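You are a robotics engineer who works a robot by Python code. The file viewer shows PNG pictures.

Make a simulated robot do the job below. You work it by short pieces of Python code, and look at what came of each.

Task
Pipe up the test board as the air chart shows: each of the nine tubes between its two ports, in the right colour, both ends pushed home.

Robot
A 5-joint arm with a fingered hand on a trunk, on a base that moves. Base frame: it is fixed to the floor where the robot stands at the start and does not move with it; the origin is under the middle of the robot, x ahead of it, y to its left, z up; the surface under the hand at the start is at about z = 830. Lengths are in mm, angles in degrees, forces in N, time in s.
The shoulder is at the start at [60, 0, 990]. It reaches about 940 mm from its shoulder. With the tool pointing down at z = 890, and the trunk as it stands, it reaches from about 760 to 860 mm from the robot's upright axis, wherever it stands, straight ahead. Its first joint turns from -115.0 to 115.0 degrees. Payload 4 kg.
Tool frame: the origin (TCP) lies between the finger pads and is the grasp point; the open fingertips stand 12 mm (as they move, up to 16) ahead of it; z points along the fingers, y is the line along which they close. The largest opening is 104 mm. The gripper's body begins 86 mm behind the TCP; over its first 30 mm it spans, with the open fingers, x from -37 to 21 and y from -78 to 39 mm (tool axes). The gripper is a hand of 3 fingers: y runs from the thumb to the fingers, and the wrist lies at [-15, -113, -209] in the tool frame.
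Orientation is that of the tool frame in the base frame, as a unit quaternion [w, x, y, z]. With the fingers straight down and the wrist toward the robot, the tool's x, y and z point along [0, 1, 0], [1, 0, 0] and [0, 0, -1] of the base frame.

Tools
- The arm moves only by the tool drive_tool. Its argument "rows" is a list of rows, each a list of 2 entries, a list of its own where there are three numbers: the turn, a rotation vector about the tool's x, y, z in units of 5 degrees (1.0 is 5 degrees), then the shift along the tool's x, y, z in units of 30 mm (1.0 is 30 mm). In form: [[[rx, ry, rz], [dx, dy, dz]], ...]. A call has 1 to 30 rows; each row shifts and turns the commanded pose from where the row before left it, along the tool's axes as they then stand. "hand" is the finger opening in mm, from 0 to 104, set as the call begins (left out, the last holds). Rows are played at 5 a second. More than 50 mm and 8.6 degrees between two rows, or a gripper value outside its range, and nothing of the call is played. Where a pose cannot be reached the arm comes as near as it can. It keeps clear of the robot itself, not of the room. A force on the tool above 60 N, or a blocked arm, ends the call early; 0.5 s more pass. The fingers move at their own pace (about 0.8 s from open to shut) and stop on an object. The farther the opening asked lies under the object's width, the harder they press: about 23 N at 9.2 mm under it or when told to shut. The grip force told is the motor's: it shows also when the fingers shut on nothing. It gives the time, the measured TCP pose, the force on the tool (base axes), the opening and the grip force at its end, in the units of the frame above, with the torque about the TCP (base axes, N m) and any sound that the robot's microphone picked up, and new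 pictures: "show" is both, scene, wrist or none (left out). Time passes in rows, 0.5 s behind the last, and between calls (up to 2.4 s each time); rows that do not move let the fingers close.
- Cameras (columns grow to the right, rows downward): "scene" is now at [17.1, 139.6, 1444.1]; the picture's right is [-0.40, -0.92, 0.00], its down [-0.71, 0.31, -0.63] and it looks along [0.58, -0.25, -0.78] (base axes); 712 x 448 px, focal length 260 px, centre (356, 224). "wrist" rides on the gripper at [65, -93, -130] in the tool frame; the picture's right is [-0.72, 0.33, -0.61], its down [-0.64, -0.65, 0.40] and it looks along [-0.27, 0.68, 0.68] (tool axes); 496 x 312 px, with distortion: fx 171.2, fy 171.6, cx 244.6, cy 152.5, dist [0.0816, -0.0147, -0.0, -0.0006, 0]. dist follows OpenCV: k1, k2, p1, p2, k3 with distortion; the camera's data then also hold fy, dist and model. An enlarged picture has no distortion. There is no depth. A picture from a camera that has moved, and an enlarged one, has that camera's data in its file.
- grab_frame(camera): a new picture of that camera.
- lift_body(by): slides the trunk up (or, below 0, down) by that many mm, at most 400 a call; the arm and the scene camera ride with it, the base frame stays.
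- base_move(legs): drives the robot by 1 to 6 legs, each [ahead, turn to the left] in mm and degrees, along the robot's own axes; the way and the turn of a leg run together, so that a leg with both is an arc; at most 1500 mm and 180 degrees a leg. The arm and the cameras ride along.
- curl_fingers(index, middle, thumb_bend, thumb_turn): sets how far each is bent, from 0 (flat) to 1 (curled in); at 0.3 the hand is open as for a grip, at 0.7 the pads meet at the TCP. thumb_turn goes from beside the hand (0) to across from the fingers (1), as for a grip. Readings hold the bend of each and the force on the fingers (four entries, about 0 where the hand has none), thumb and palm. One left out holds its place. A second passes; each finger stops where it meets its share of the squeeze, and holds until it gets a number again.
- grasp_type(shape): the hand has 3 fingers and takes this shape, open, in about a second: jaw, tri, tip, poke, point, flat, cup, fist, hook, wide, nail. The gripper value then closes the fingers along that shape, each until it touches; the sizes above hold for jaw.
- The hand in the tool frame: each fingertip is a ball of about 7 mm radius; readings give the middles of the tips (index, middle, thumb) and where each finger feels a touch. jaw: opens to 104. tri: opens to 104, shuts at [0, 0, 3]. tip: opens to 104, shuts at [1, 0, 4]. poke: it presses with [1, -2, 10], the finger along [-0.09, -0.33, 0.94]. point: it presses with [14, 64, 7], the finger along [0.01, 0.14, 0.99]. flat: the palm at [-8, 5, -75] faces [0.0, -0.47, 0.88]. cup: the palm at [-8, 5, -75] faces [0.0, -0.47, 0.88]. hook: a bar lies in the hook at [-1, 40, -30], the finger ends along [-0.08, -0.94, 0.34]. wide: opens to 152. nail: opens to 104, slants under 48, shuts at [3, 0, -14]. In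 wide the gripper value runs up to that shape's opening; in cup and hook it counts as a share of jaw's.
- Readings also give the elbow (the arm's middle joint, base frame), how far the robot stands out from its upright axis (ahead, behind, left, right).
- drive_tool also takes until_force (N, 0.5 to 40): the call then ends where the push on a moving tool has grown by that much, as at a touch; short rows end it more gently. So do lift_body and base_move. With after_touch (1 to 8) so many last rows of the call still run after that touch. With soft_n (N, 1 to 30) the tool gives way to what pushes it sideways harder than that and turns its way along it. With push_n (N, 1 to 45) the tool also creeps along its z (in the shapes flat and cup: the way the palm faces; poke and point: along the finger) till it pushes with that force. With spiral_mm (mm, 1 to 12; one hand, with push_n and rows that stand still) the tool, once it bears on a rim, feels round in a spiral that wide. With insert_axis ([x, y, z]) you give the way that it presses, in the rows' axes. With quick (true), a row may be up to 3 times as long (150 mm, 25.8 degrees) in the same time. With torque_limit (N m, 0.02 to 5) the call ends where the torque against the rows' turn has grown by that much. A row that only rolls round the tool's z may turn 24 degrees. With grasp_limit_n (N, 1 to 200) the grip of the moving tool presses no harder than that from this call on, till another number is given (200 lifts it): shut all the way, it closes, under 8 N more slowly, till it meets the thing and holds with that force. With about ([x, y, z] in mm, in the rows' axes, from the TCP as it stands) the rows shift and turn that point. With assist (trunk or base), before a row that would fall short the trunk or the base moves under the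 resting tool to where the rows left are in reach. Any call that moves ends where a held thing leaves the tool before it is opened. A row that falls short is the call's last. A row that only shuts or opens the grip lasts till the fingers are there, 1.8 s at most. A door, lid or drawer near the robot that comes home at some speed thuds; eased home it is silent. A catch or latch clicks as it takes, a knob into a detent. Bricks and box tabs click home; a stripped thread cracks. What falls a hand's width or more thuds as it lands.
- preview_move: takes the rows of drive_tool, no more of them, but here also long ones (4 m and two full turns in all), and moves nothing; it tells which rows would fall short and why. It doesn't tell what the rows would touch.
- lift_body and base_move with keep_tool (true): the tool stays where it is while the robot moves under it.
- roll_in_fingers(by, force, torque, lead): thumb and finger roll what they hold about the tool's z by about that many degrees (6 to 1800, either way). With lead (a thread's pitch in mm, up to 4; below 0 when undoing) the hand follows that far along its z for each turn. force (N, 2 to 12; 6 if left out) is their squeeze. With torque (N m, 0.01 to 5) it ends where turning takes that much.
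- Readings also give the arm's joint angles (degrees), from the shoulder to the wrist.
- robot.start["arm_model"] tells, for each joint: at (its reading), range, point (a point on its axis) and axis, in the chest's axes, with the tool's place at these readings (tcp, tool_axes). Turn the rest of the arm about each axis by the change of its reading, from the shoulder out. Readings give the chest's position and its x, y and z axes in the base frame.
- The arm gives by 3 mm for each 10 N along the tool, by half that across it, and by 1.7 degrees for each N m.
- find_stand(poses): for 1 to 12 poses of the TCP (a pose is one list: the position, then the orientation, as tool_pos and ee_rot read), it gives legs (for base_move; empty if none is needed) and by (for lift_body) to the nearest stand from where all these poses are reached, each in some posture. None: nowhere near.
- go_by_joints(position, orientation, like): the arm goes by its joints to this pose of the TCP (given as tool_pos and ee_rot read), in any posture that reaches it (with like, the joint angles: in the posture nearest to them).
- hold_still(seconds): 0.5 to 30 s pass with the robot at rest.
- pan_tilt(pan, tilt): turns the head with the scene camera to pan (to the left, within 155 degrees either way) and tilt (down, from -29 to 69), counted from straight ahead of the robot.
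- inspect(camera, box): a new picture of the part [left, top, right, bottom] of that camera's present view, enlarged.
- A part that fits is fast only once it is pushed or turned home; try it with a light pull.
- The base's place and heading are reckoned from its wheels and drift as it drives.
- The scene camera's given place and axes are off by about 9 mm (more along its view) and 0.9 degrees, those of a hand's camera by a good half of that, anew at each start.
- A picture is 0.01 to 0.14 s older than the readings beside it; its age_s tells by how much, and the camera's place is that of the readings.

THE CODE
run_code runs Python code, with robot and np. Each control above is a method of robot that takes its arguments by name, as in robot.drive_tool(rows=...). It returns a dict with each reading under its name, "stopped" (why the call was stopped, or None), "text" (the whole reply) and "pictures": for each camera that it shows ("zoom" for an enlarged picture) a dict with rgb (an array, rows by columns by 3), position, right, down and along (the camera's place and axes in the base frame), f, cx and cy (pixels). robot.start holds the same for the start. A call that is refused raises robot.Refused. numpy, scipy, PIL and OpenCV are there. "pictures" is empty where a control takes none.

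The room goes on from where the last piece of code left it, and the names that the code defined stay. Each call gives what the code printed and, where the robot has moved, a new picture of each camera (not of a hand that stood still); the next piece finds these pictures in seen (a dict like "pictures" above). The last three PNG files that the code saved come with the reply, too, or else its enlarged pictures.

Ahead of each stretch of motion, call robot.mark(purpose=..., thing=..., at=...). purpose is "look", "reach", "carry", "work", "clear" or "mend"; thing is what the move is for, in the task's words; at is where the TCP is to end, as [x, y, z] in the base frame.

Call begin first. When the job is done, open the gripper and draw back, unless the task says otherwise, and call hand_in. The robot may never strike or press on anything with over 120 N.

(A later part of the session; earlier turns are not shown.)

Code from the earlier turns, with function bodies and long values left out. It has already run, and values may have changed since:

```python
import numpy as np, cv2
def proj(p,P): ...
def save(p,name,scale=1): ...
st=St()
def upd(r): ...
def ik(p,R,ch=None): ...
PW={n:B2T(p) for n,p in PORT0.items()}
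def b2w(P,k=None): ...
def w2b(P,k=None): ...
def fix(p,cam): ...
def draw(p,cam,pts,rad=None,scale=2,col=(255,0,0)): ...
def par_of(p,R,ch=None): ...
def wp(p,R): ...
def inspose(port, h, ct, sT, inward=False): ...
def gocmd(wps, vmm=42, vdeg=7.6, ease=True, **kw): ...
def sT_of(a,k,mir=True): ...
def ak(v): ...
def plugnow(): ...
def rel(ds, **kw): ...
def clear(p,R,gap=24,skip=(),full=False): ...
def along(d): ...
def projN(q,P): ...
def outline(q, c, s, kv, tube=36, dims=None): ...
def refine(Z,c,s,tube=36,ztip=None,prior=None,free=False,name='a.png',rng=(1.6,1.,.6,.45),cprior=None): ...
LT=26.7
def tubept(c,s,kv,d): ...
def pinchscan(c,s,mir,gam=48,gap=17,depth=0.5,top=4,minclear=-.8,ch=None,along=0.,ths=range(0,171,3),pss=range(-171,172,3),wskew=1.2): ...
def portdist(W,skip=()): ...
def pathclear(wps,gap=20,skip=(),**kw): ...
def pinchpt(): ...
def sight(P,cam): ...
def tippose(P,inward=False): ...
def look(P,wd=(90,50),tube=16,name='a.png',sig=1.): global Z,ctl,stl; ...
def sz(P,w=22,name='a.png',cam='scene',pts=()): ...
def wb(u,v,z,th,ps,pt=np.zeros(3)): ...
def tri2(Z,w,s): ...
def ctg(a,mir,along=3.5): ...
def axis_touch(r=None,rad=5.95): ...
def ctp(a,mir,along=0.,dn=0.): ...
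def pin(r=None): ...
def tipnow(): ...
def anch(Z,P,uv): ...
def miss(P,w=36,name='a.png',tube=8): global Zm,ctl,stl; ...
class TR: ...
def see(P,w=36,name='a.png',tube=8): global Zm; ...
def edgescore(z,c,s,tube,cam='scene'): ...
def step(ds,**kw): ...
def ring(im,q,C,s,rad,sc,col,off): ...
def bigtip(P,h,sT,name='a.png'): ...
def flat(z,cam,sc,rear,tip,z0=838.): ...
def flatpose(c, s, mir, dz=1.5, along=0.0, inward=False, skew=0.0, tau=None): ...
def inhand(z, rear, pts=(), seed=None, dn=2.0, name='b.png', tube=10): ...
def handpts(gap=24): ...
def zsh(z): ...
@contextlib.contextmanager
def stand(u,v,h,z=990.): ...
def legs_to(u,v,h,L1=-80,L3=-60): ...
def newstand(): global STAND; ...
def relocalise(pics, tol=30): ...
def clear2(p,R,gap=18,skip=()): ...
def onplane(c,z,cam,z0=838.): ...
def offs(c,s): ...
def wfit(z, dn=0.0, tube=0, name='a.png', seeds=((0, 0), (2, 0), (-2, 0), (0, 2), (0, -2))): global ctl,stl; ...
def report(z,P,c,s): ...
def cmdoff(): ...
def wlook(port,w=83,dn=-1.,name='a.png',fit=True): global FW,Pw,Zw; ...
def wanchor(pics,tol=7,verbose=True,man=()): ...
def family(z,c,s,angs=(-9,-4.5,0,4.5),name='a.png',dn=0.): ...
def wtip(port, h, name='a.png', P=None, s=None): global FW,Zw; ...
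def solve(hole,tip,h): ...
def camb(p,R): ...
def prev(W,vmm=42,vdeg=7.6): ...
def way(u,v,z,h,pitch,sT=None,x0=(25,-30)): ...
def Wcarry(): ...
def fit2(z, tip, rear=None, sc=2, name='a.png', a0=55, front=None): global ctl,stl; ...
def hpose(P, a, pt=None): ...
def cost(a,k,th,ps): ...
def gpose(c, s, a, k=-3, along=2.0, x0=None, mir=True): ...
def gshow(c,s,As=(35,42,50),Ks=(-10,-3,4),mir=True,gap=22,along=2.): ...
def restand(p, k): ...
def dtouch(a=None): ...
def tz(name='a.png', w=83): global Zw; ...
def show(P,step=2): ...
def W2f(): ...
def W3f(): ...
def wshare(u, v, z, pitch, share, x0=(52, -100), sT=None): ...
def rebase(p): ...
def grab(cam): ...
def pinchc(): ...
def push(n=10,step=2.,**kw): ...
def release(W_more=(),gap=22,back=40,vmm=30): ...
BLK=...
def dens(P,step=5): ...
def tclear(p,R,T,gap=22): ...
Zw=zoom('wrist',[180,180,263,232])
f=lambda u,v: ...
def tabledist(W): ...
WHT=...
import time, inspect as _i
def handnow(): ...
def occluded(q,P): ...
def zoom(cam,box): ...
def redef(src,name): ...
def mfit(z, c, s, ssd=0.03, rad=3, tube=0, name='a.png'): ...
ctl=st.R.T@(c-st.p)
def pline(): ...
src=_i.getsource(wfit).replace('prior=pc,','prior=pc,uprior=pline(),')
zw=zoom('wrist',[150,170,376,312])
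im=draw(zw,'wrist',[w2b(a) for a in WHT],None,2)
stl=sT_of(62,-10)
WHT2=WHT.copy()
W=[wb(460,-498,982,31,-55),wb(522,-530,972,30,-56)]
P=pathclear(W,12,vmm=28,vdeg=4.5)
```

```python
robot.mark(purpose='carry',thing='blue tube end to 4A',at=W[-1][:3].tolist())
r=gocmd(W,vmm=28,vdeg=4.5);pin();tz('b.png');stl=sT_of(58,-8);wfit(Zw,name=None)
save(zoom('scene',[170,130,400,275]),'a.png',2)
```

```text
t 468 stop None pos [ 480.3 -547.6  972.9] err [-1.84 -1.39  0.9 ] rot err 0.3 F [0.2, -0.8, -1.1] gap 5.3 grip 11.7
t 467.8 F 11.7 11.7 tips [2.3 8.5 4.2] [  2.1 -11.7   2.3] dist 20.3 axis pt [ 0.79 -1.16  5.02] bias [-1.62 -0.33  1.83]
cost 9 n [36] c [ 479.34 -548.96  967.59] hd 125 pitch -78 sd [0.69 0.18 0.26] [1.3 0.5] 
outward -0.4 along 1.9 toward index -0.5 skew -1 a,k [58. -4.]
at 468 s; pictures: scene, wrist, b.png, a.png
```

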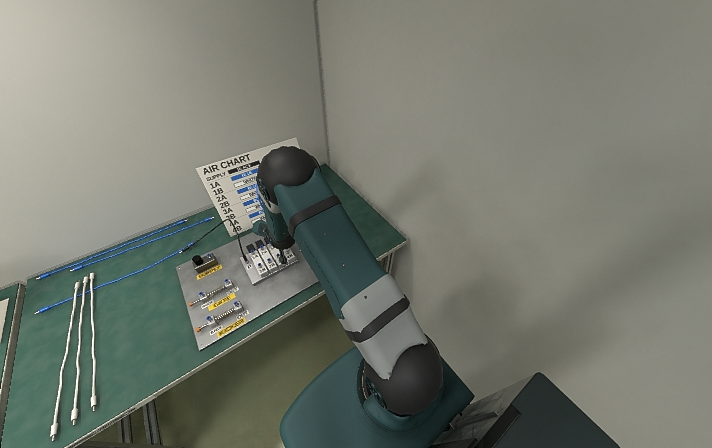

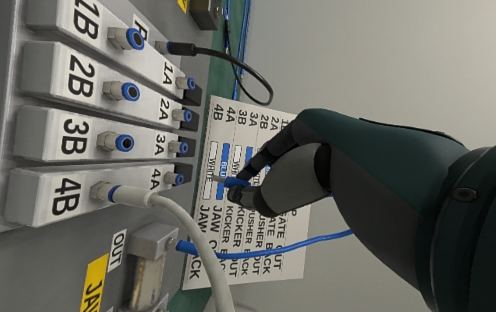

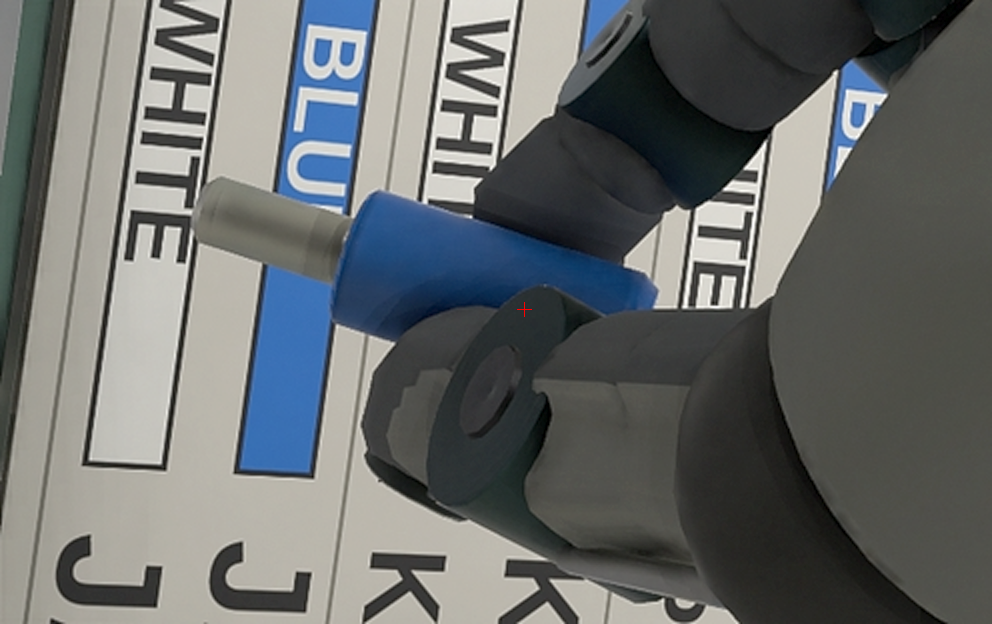

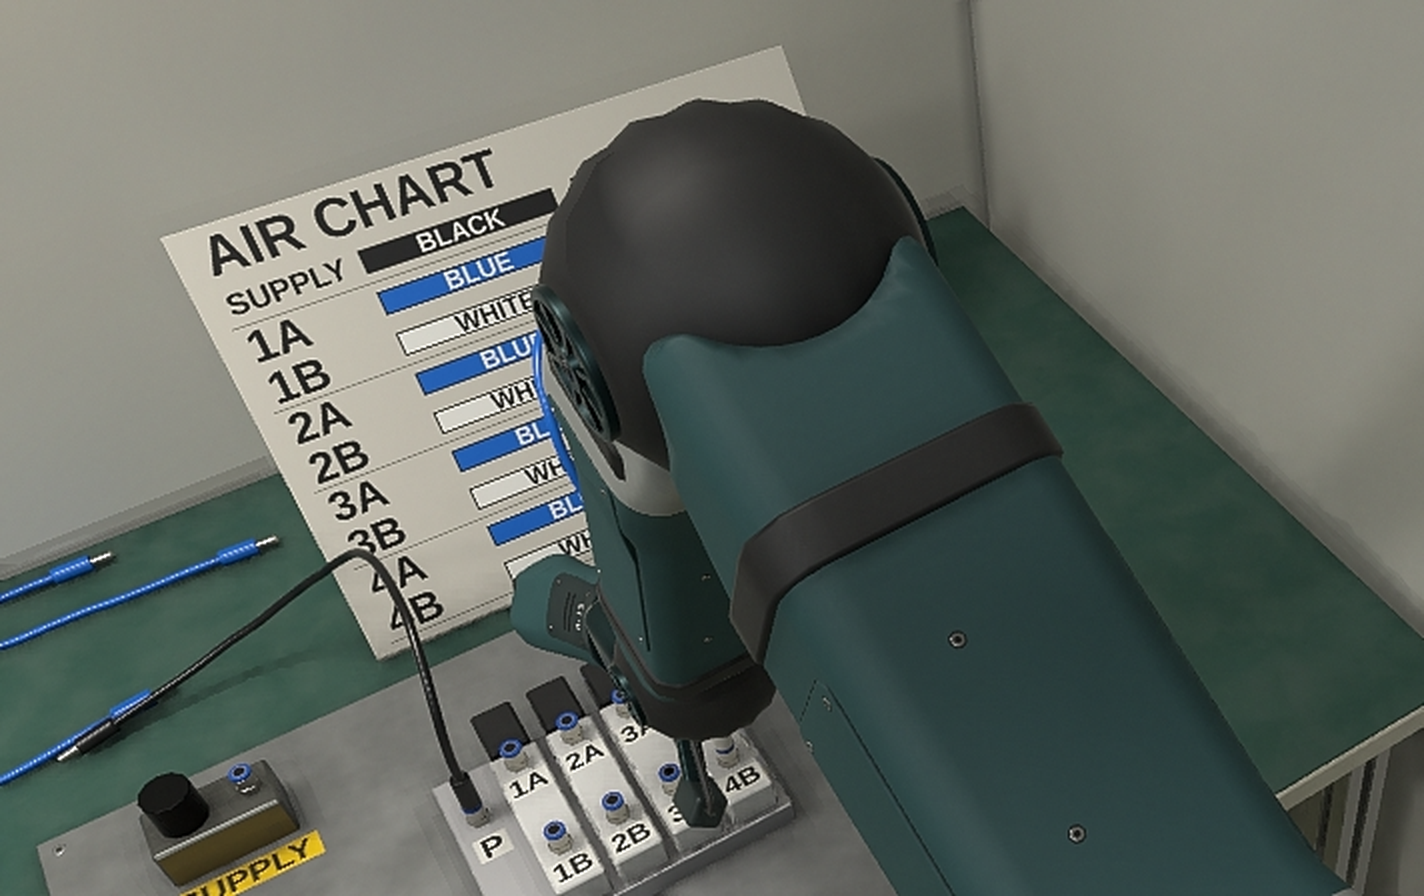

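```python
print(ak(stl),ctl)
for h in (26,0,-10,-14,-17):
    p_,R_=inspose('4A',h,ctl,stl);d,H,Wp=clear(p_,R_,12,('4A',),full=True);k=np.argsort(d)[:2];print(h,np.round(par_of(p_,R_)),d[k].round(1),H[k].round().tolist(),Wp[k].round().tolist(),tclear(p_,R_,WHT2,12))
fw=grab('wrist');z1=zoom('wrist',[60,110,220,211]);save(z1,'a.png',2)
```

```text
(np.float64(58.41511023858231), np.float64(-4.007574639860231)) [ 3.39 -2.04  3.91]
26 [ 22. -66.] [42.3 42.6] [[0.0, -29.0, -34.0, 10.0], [0.0, -33.0, -43.0, 10.0]] [[485.0, -539.0, 974.0], [477.0, -538.0, 978.0]] (14, [0.0, -35.0, -58.0])
0 [ 22. -66.] [18.6 18.8] [[0.0, -33.0, -43.0, 10.0], [0.0, -36.0, -51.0, 11.0]] [[477.0, -538.0, 952.0], [469.0, -537.0, 956.0]] (1, [0.0, -34.0, -66.0])
-10 [ 22. -66.] [ 9.2 10. ] [[0.0, -36.0, -51.0, 11.0], [0.0, -35.0, -58.0, 13.0]] [[469.0, -537.0, 946.0], [465.0, -532.0, 950.0]] (-2, [0.0, -34.0, -66.0])
-14 [ 22. -66.] [5.6 6.1] [[0.0, -36.0, -51.0, 11.0], [0.0, -35.0, -58.0, 13.0]] [[469.0, -537.0, 942.0], [465.0, -532.0, 946.0]] (-2, [0.0, -34.0, -66.0])
-17 [ 22. -66.] [2.9 3.3] [[0.0, -36.0, -51.0, 11.0], [0.0, -35.0, -58.0, 13.0]] [[469.0, -537.0, 939.0], [465.0, -532.0, 943.0]] (-3, [0.0, -34.0, -66.0])
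at 468 s; pictures: a.png
```

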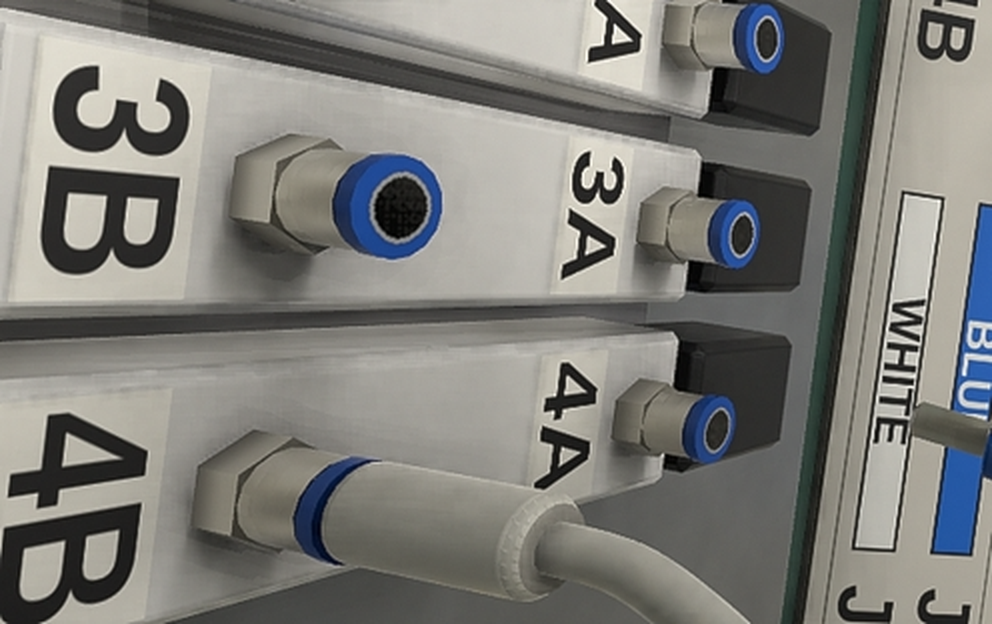

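```python
pics=[z1]
Pw=wanchor([z1])('4A');print(Pw-w2b(PW['4A']))
p,R=tippose(Pw+[0,0,18]);robot.mark(purpose='carry',thing='blue tube end to 4A',at=p.tolist())
r=gocmd([wp(p,R)],vmm=20,vdeg=4);pin();tz('b.png');wfit(Zw,name=None)
z1=zoom('wrist',[60,90,230,197]);z2=zoom('wrist',[170,130,253,182]);A=wanchor([z1,z2]);Pw=A('4A');print(Pw-w2b(PW['4A']),tipnow()-Pw,plugnow()[1])
```

```text
anchor [('4A', 0.02), ('3A', 0.0), ('3B', 0.01), ('2A', 0.01)] [-0.64 -1.21 -0.92  0.04  0.09  0.  ] sd [0.3  0.2  0.27]
[-0.76 -1.16 -0.93]
t 470 stop None pos [ 483.3 -553.9  949.1] err [-2.61 -0.14 -0.2 ] rot err 0.2 F [0.8, -0.1, -0.4] gap 5.4 grip 12.1
t 469.9 F 11.8 11.8 tips [2.3 8.5 4.2] [  2.1 -11.7   2.3] dist 20.3 axis pt [ 1.51 -1.04  5.67] bias [-0.77 -0.07  2.75]
cost 5 n [35] c [ 483.6  -556.37  944.18] hd -38 pitch -88 sd [0.61 0.13 0.13] [1.2 0.6] 
outward -0.0 along 1.8 toward index -0.3 skew -0 a,k [56. -4.]
anchor [('3B', 0.0)] [-0.5  -0.69 -1.11 -0.04 -0.02  0.03] sd [1.92 0.5  1.05]
[-0.48 -0.72 -1.11] [-1.58 -1.47 18.14] [ 0.03 -0.03 -1.  ]
at 471 s; pictures: scene, wrist, b.png
```

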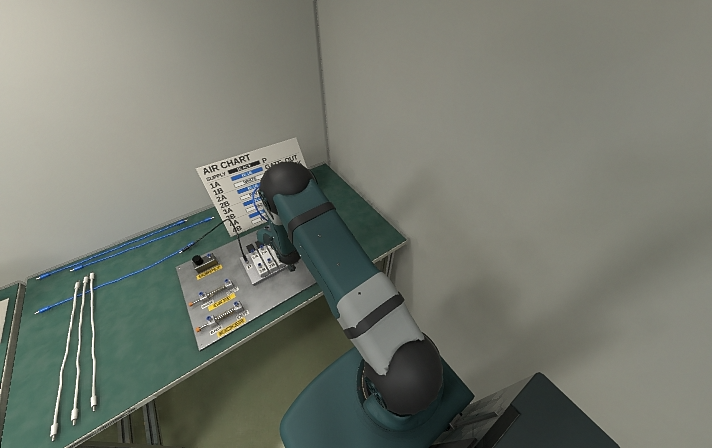

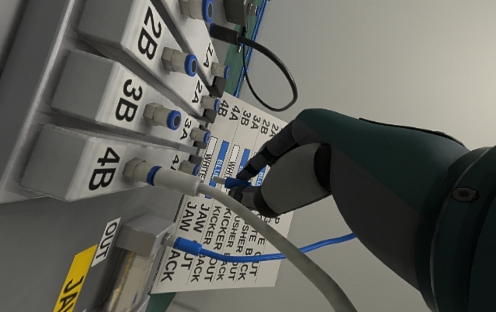

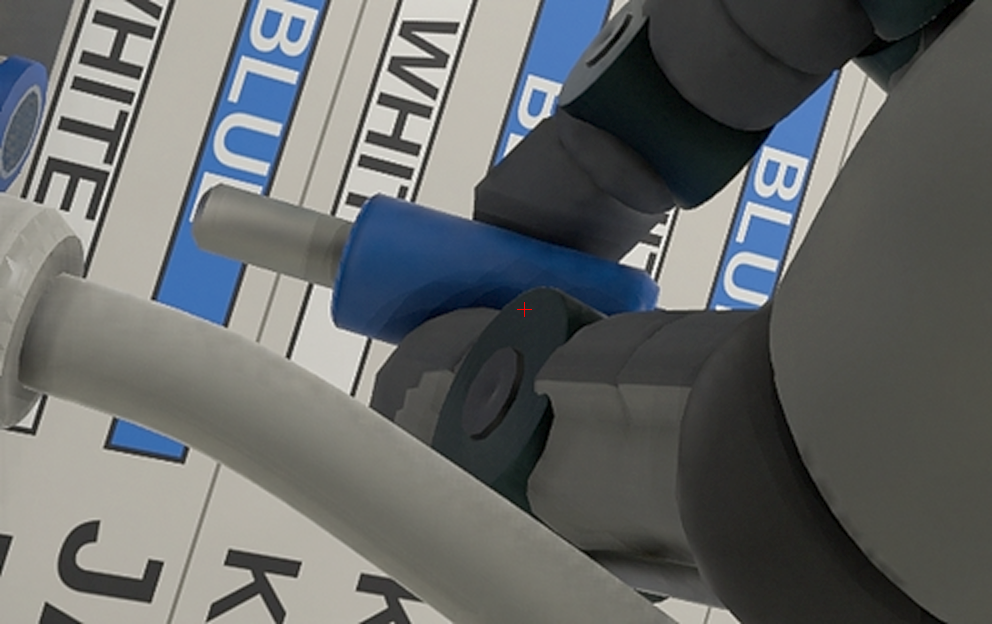

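```python
Pw0=wanchor(pics,verbose=False)('4A')
z2=zoom('wrist',[150,135,233,187]);q=fix(z2,'wrist');im=cv2.resize(z2['rgb'],None,fx=3,fy=3,interpolation=cv2.INTER_CUBIC);im=(255*(im/255.)**.7).astype(np.uint8)
A0=wanchor(pics,verbose=False)
def ring(im,q,P,r,sc,col=(255,0,0),ax=np.array([0,0,1.])):
    e1=np.cross(ax,[1,.1,.1]);e1/=np.linalg.norm(e1);e2=np.cross(ax,e1)
    for t in np.linspace(0,2*np.pi,24,endpoint=False):
        u=(np.array(proj(q,P+r*(np.cos(t)*e1+np.sin(t)*e2)))+.5)*sc-.5;cv2.circle(im,(int(round(u[0])),int(round(u[1]))),1,col,-1)
for n in ('4A','3A'): ring(im,q,A0(n),3.3,3)
ring(im,q,tipnow()-plugnow()[1]*.8,3,3,(0,255,0),plugnow()[1])
save(dict(rgb=im),'a.png',1);print(b2w(q['position']),tipnow()-Pw0)
```

```text
[ 348.86 -514.46  954.39] [-1.31 -1.02 17.97]
at 471 s; pictures: a.png
```

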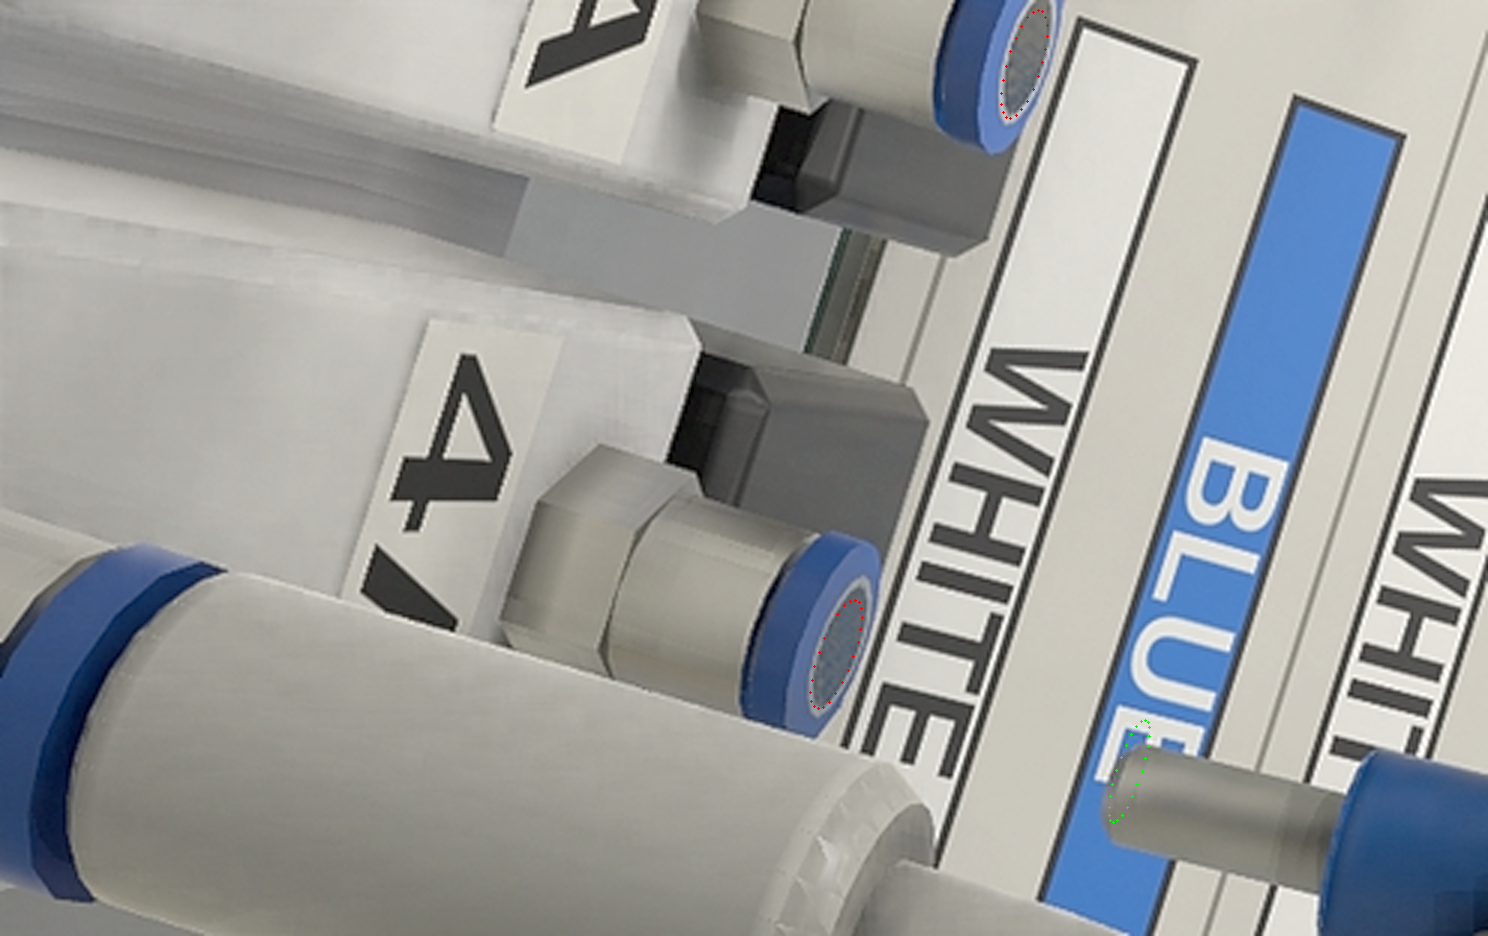

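```python
Pw=Pw0
r=upd(robot.hold_still(seconds=1.0));pin();tz('b.png');wfit(Zw,name='a.png');print(tipnow()-Pw,plugnow()[1])
```

```text
t 471.9 F 11.8 11.8 tips [2.3 8.5 4.2] [  0.7 -12.5   2.9] dist 21.1 axis pt [ 0.83 -0.72  2.08] bias [-0.95  0.26 -1.64]
cost 4 n [36] c [ 483.67 -556.32  944.64] hd -73 pitch -86 sd [0.59 0.13 0.13] [1.2 0.7] 
outward -0.2 along 1.5 toward index -0.0 skew -0 a,k [55. -6.]
[-1.53 -2.17 18.48] [ 0.02 -0.07 -1.  ]
at 472 s; pictures: scene, wrist, b.png, a.png
```

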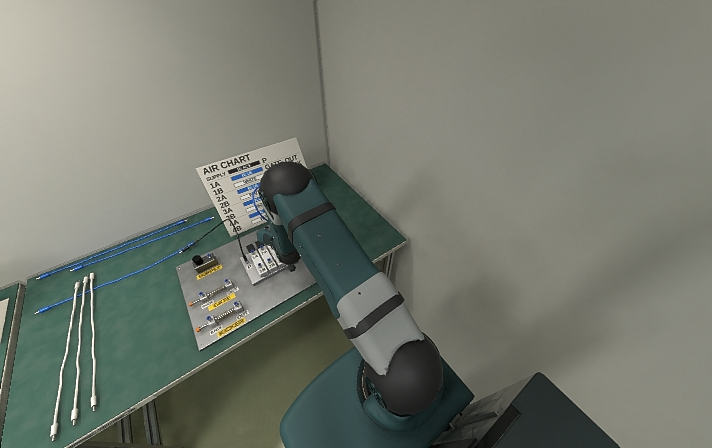

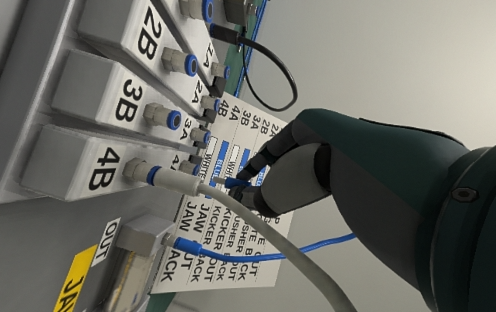

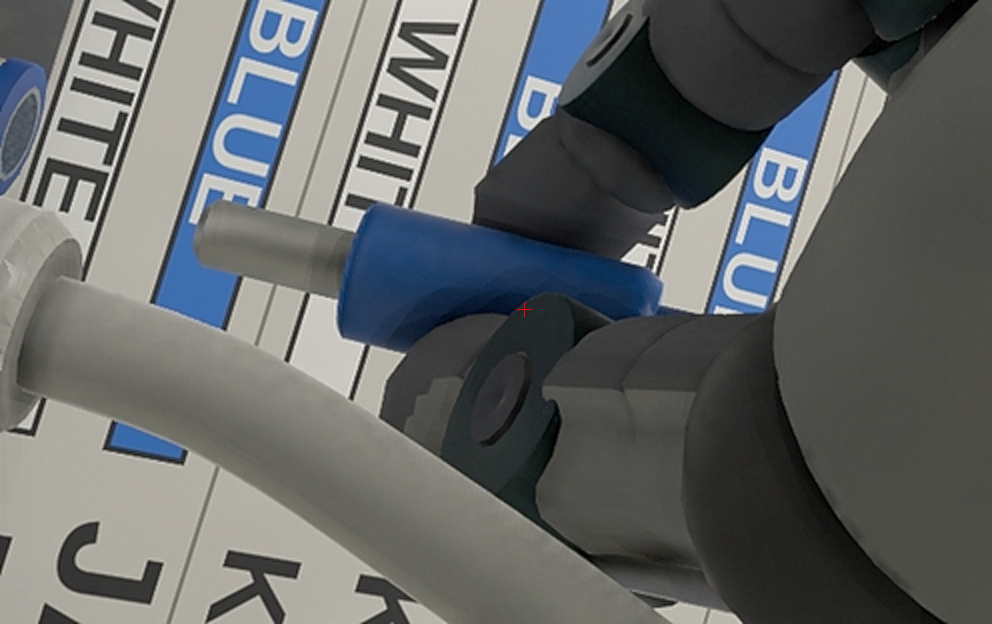

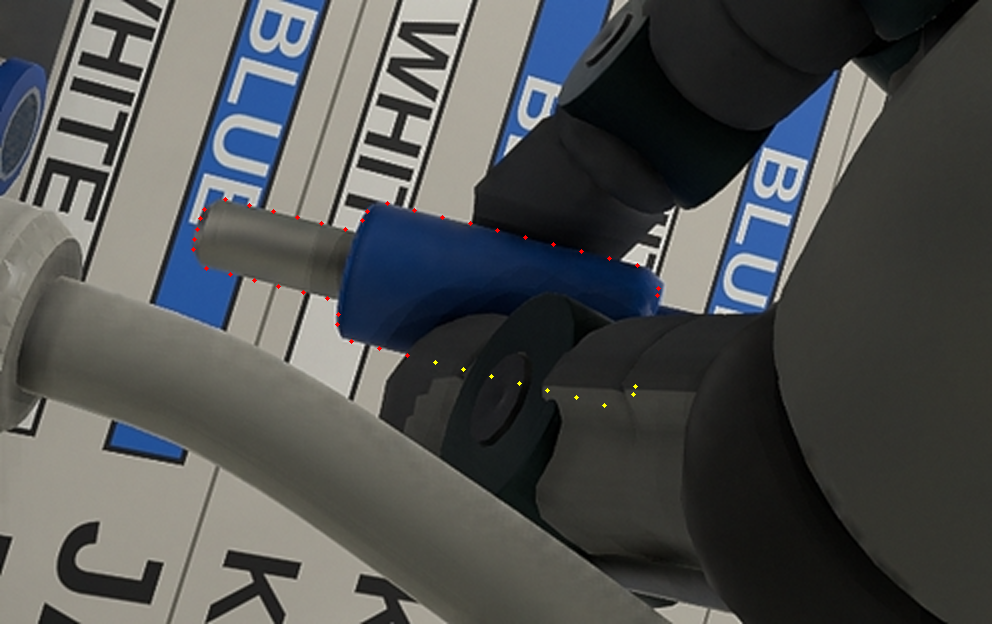

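```python
p,R=tippose(Pw+[0,0,3.2])
r=gocmd([wp(p+[1.2,0,0],R)],vmm=12,vdeg=3);pin();tz('b.png');print(tipnow()-Pw,plugnow()[1])
```

```text
t 473 stop None pos [ 486.4 -555.4  935. ] err [-0.4  -1.66  0.92] rot err 0.3 F [-0.1, 0.2, 0.6] gap 5.3 grip 12.0
t 472.7 F 11.8 11.8 tips [2.3 8.5 4.2] [  0.7 -12.5   2.9] dist 21.1 axis pt [ 2.03 -1.24  2.98] bias [ 0.56  0.02 -0.63]
[ 0.74 -1.63  4.12] [-0.  0. -1.]
at 473 s; pictures: scene, wrist, b.png
```

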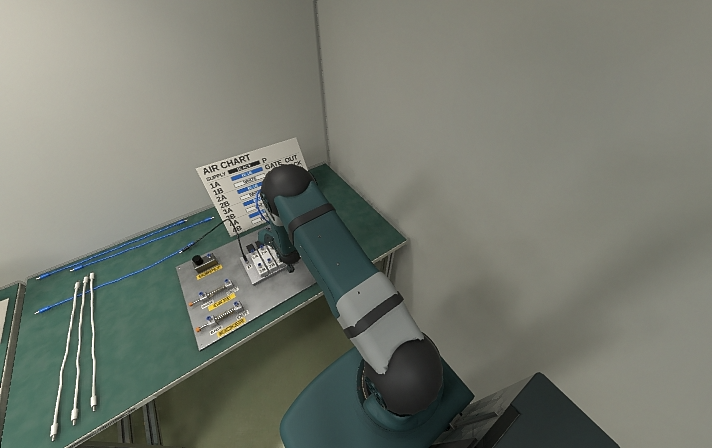

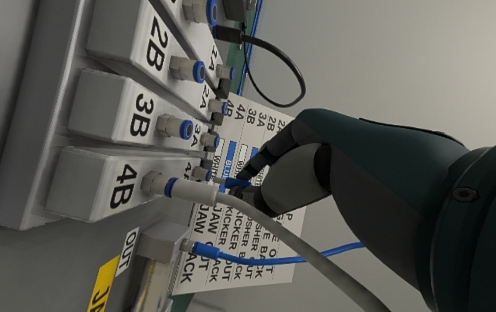

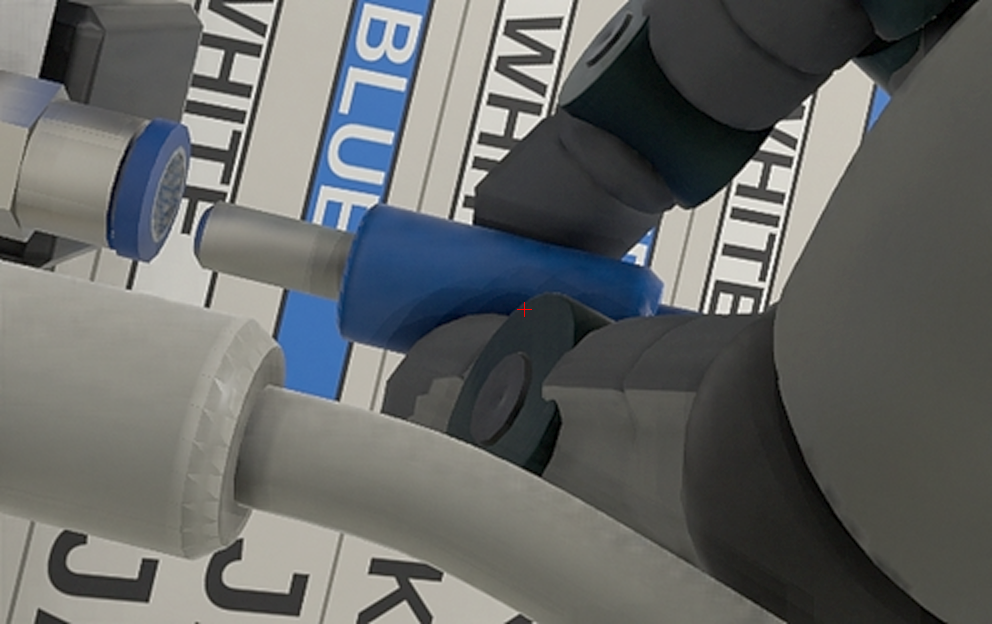

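```python
wfit(Zw,name=None);q=fix(Zw,'wrist')
def overlay(name='a.png',P=None,sc=5,box=(40,50,200,150)):
    P=Pw if P is None else P;q=dict(fix(Zw,'wrist'));x0,y0,x1,y1=box
    im=cv2.resize(Zw['rgb'][y0:y1,x0:x1],None,fx=sc,fy=sc,interpolation=cv2.INTER_CUBIC);im=(255*(im/255.)**.7).astype(np.uint8);q['cx']-=x0;q['cy']-=y0
    ring(im,q,P,3.3,sc);ring(im,q,tipnow()-plugnow()[1]*.8,3,sc,(0,255,0),plugnow()[1]);save(dict(rgb=im),name,1)
    J=np.array([proj(q,P+d)-proj(q,P) for d in np.eye(3)]).T*sc;print('px/mm x',J[:,0].round(),'y',J[:,1].round(),'z',J[:,2].round(),'hole at',((np.array(proj(q,P))+.5)*sc).round())
overlay(sc=8);print(tipnow()-Pw,plugnow()[1])
```

```text
cost 6 n [36] c [ 486.71 -557.74  930.39] hd -83 pitch -90 sd [0.57 0.14 0.14] [1.3 0.3] 
outward -0.1 along 1.5 toward index 0.0 skew -1 a,k [54. -6.]
px/mm x [15. -8.] y [  9. -45.] z [44. 11.] hole at [318. 414.]
[ 0.95 -1.89  4.16] [ 0.   -0.01 -1.  ]
at 473 s; pictures: a.png
```

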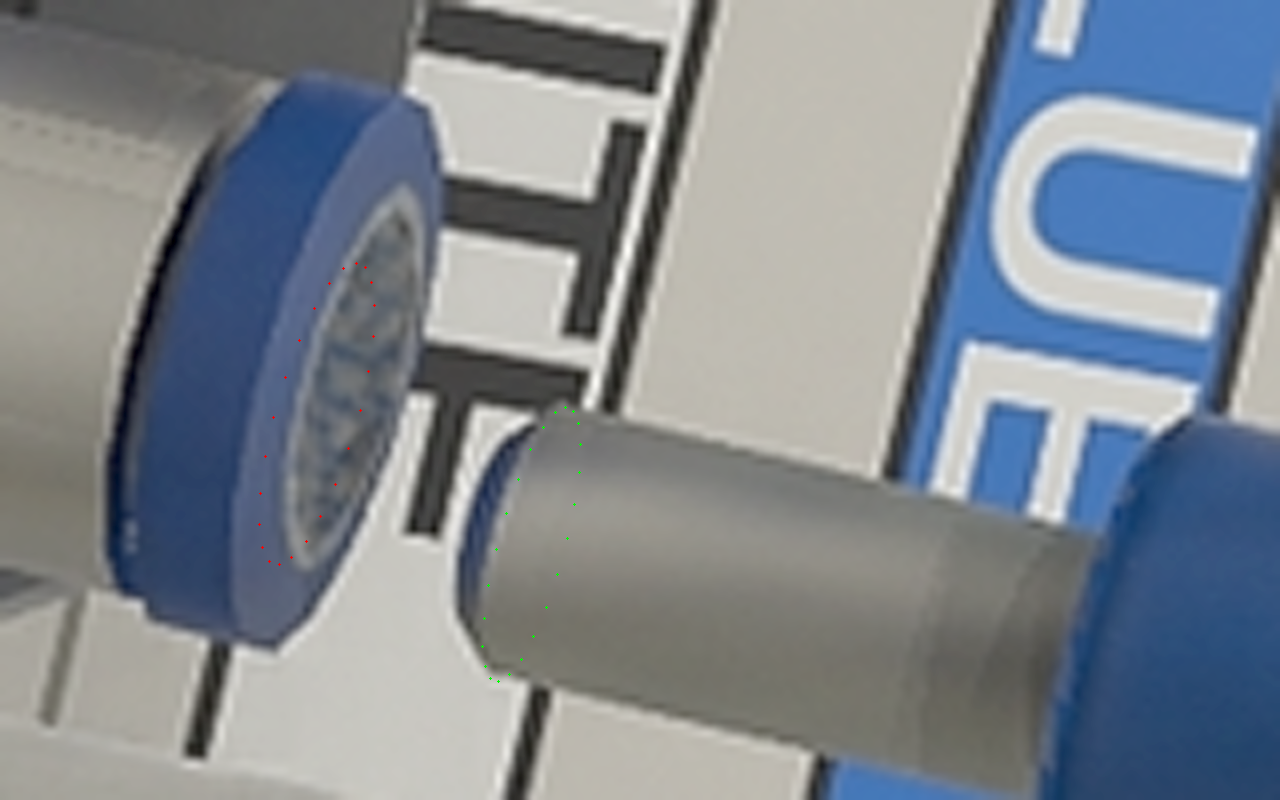

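```python
Pw=Pw+[0,.92,.63]
r=rel([[-.4,1.2,-.5],[-.3,1.0,-.5]]);tz('b.png');overlay(sc=8);print(tipnow()-Pw)
```

```text
t 474 None pos [ 484.1 -553.4  932.8] F [0.2, 0.8, 0.0] None fing [11.8, 0.1, 0.1, 0.0, 11.9, 0.0] []
px/mm x [14. -8.] y [  9. -44.] z [44. 11.] hole at [465. 473.]
[-1.34 -0.81  1.33]
at 474 s; pictures: scene, wrist, b.png, a.png
```

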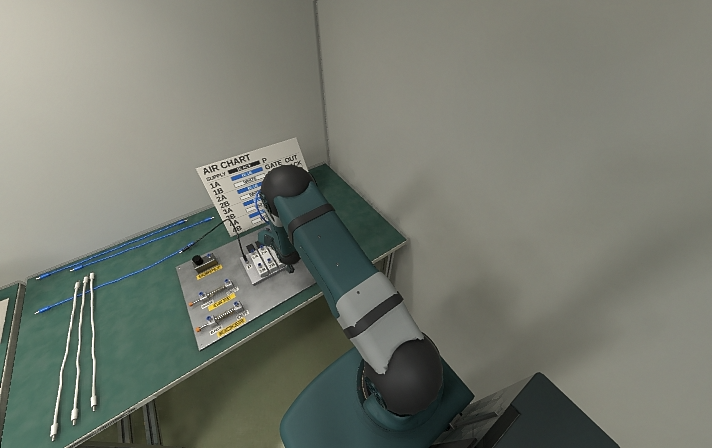

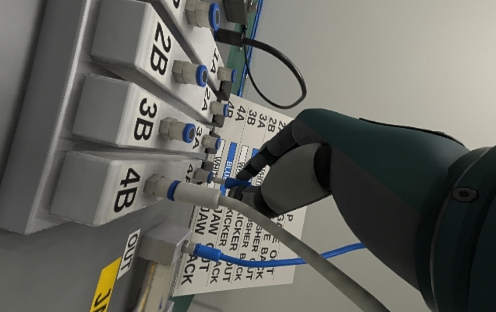

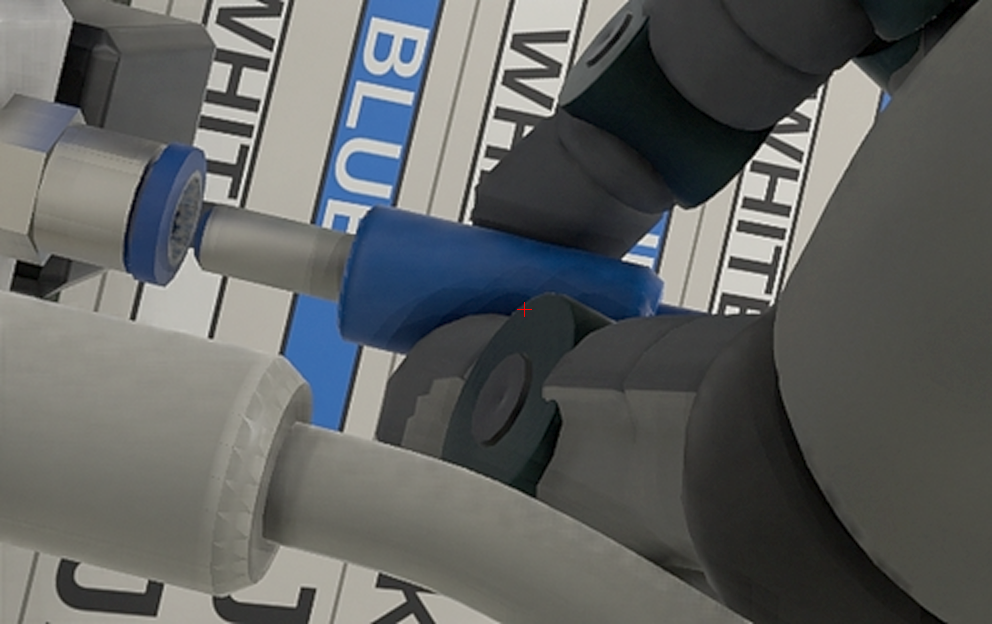

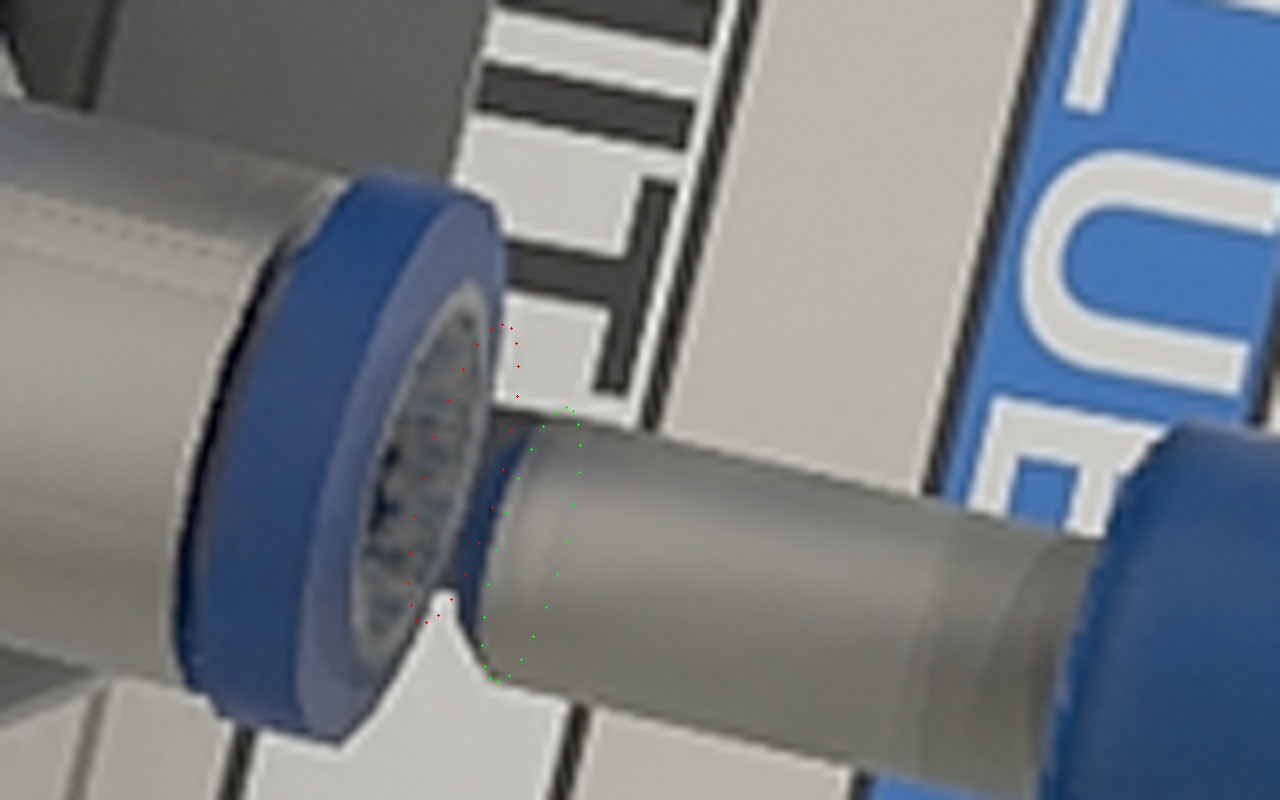

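```python
robot.mark(purpose='work',thing='blue tube end into 4A',at=(st.p+[0,1,-17]).tolist())
r=rel([[.6,1.0,0],[0,0,-2],[0,0,-2],[0,0,-2],[0,0,0],[0,0,0],[0,0,0]],until_force=6);tz('b.png');overlay(sc=8);print(tipnow()-Pw);pin()
```

```text
t 476 None pos [ 486.2 -552.1  930.6] F [-0.4, 0.3, 4.5] [-0.33, 0.37, 4.54] fing [12.5, 0.1, 0.0, 0.0, 12.6, 0.0] []
px/mm x [13. -9.] y [  9. -45.] z [44. 11.] hole at [519. 581.]
[ 0.82  0.64 -0.88]
t 475.6 F 12.5 12.6 tips [2.4 8.9 5.3] [ -0.2 -12.    3.5] dist 21.1 axis pt [-0.56 -0.32  4.57] bias [-2.11  0.47  0.03]
at 476 s; pictures: scene, wrist, b.png, a.png
```

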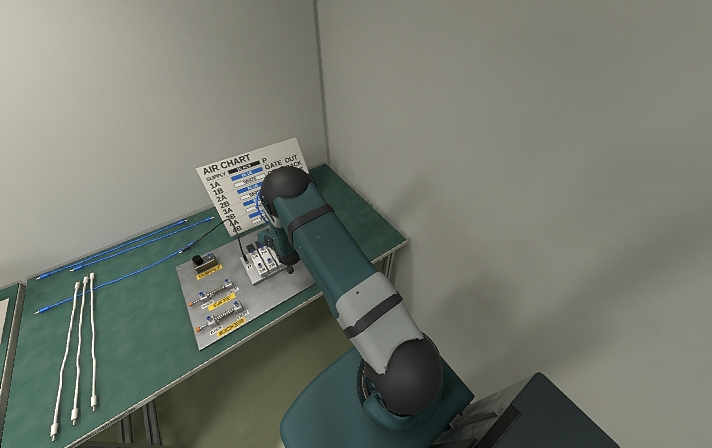

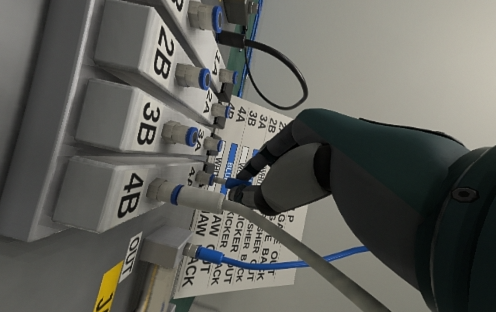

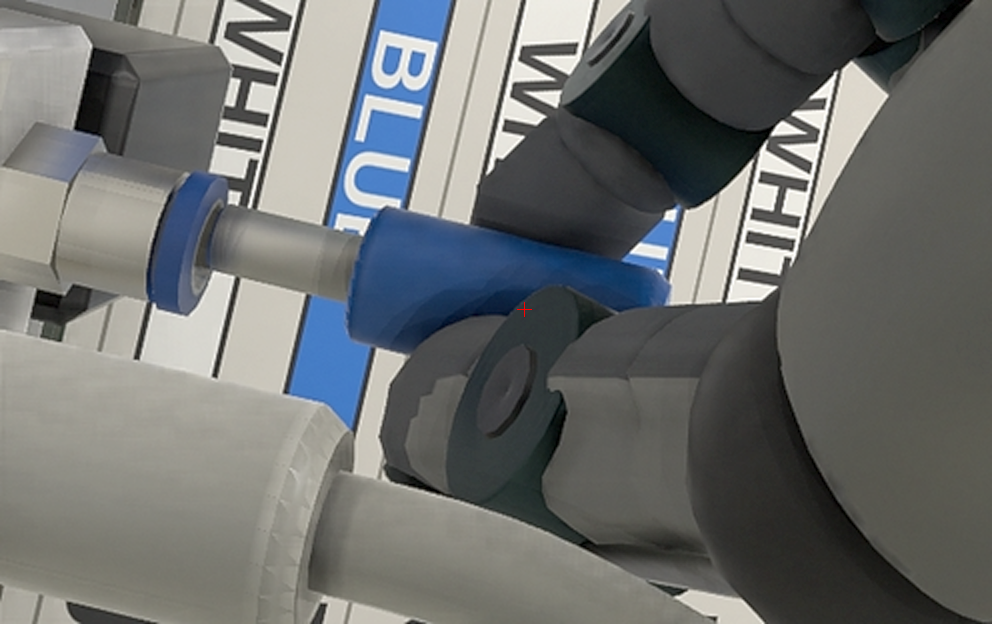

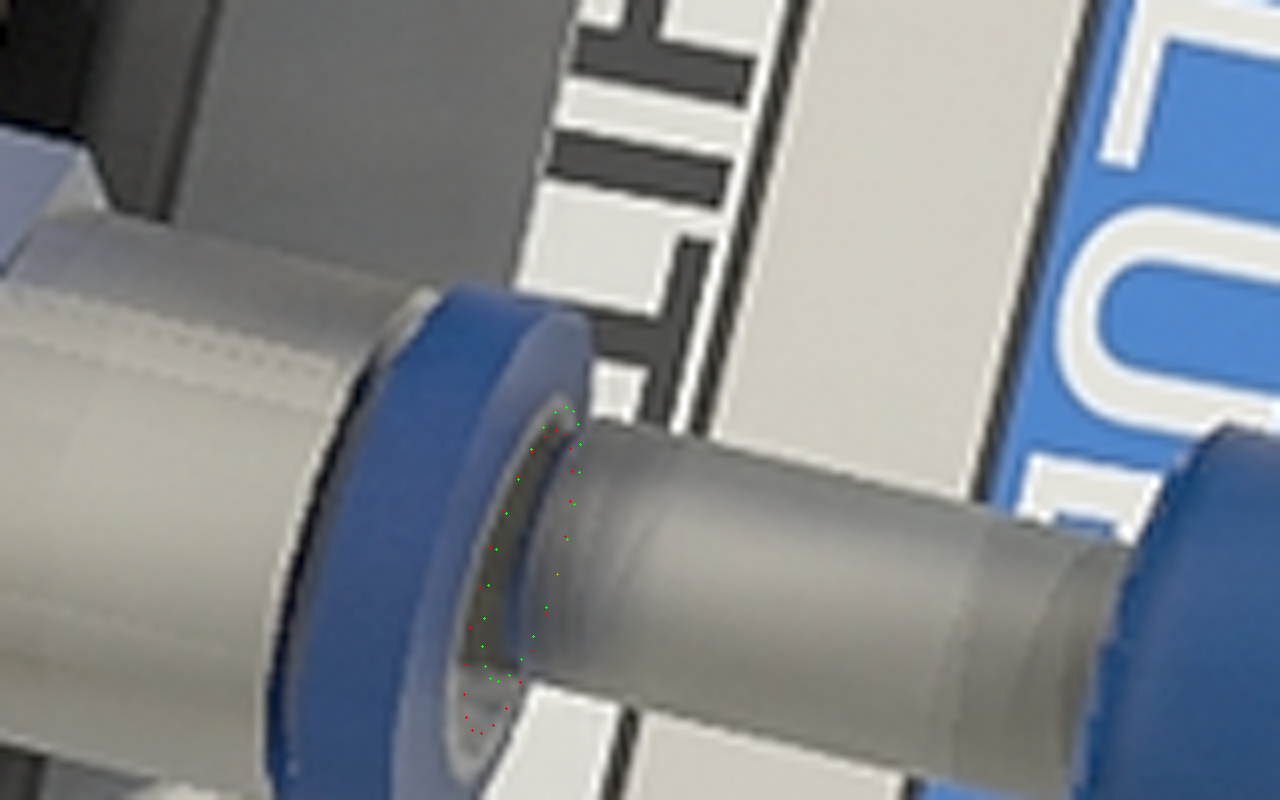

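```python
r=rel([[-.6,-.3,2.2],[-1.0,-.3,.6],[0,0,-1.5],[0,0,-1.5],[0,0,-1.5],[0,0,0],[0,0,0],[0,0,0]]);tz('b.png');overlay(sc=8);print(tipnow()-Pw);pin()
```

```text
t 477 None pos [ 483.9 -552.   926.5] F [-1.7, -0.4, 2.7] [-0.74, -0.43, 3.23] fing [11.8, 0.1, 0.0, 0.0, 12.7, 0.1] []
px/mm x [12. -9.] y [  9. -45.] z [44. 11.] hole at [731. 606.]
[-1.58  0.7  -4.98]
t 477.2 F 11.8 12.7 tips [2.4 8.9 5.3] [  0.6 -11.3   3.1] dist 20.4 axis pt [ 1.16 -1.21  4.31] bias [-0.39 -0.01  0.13]
at 477 s; pictures: scene, wrist, b.png, a.png
```

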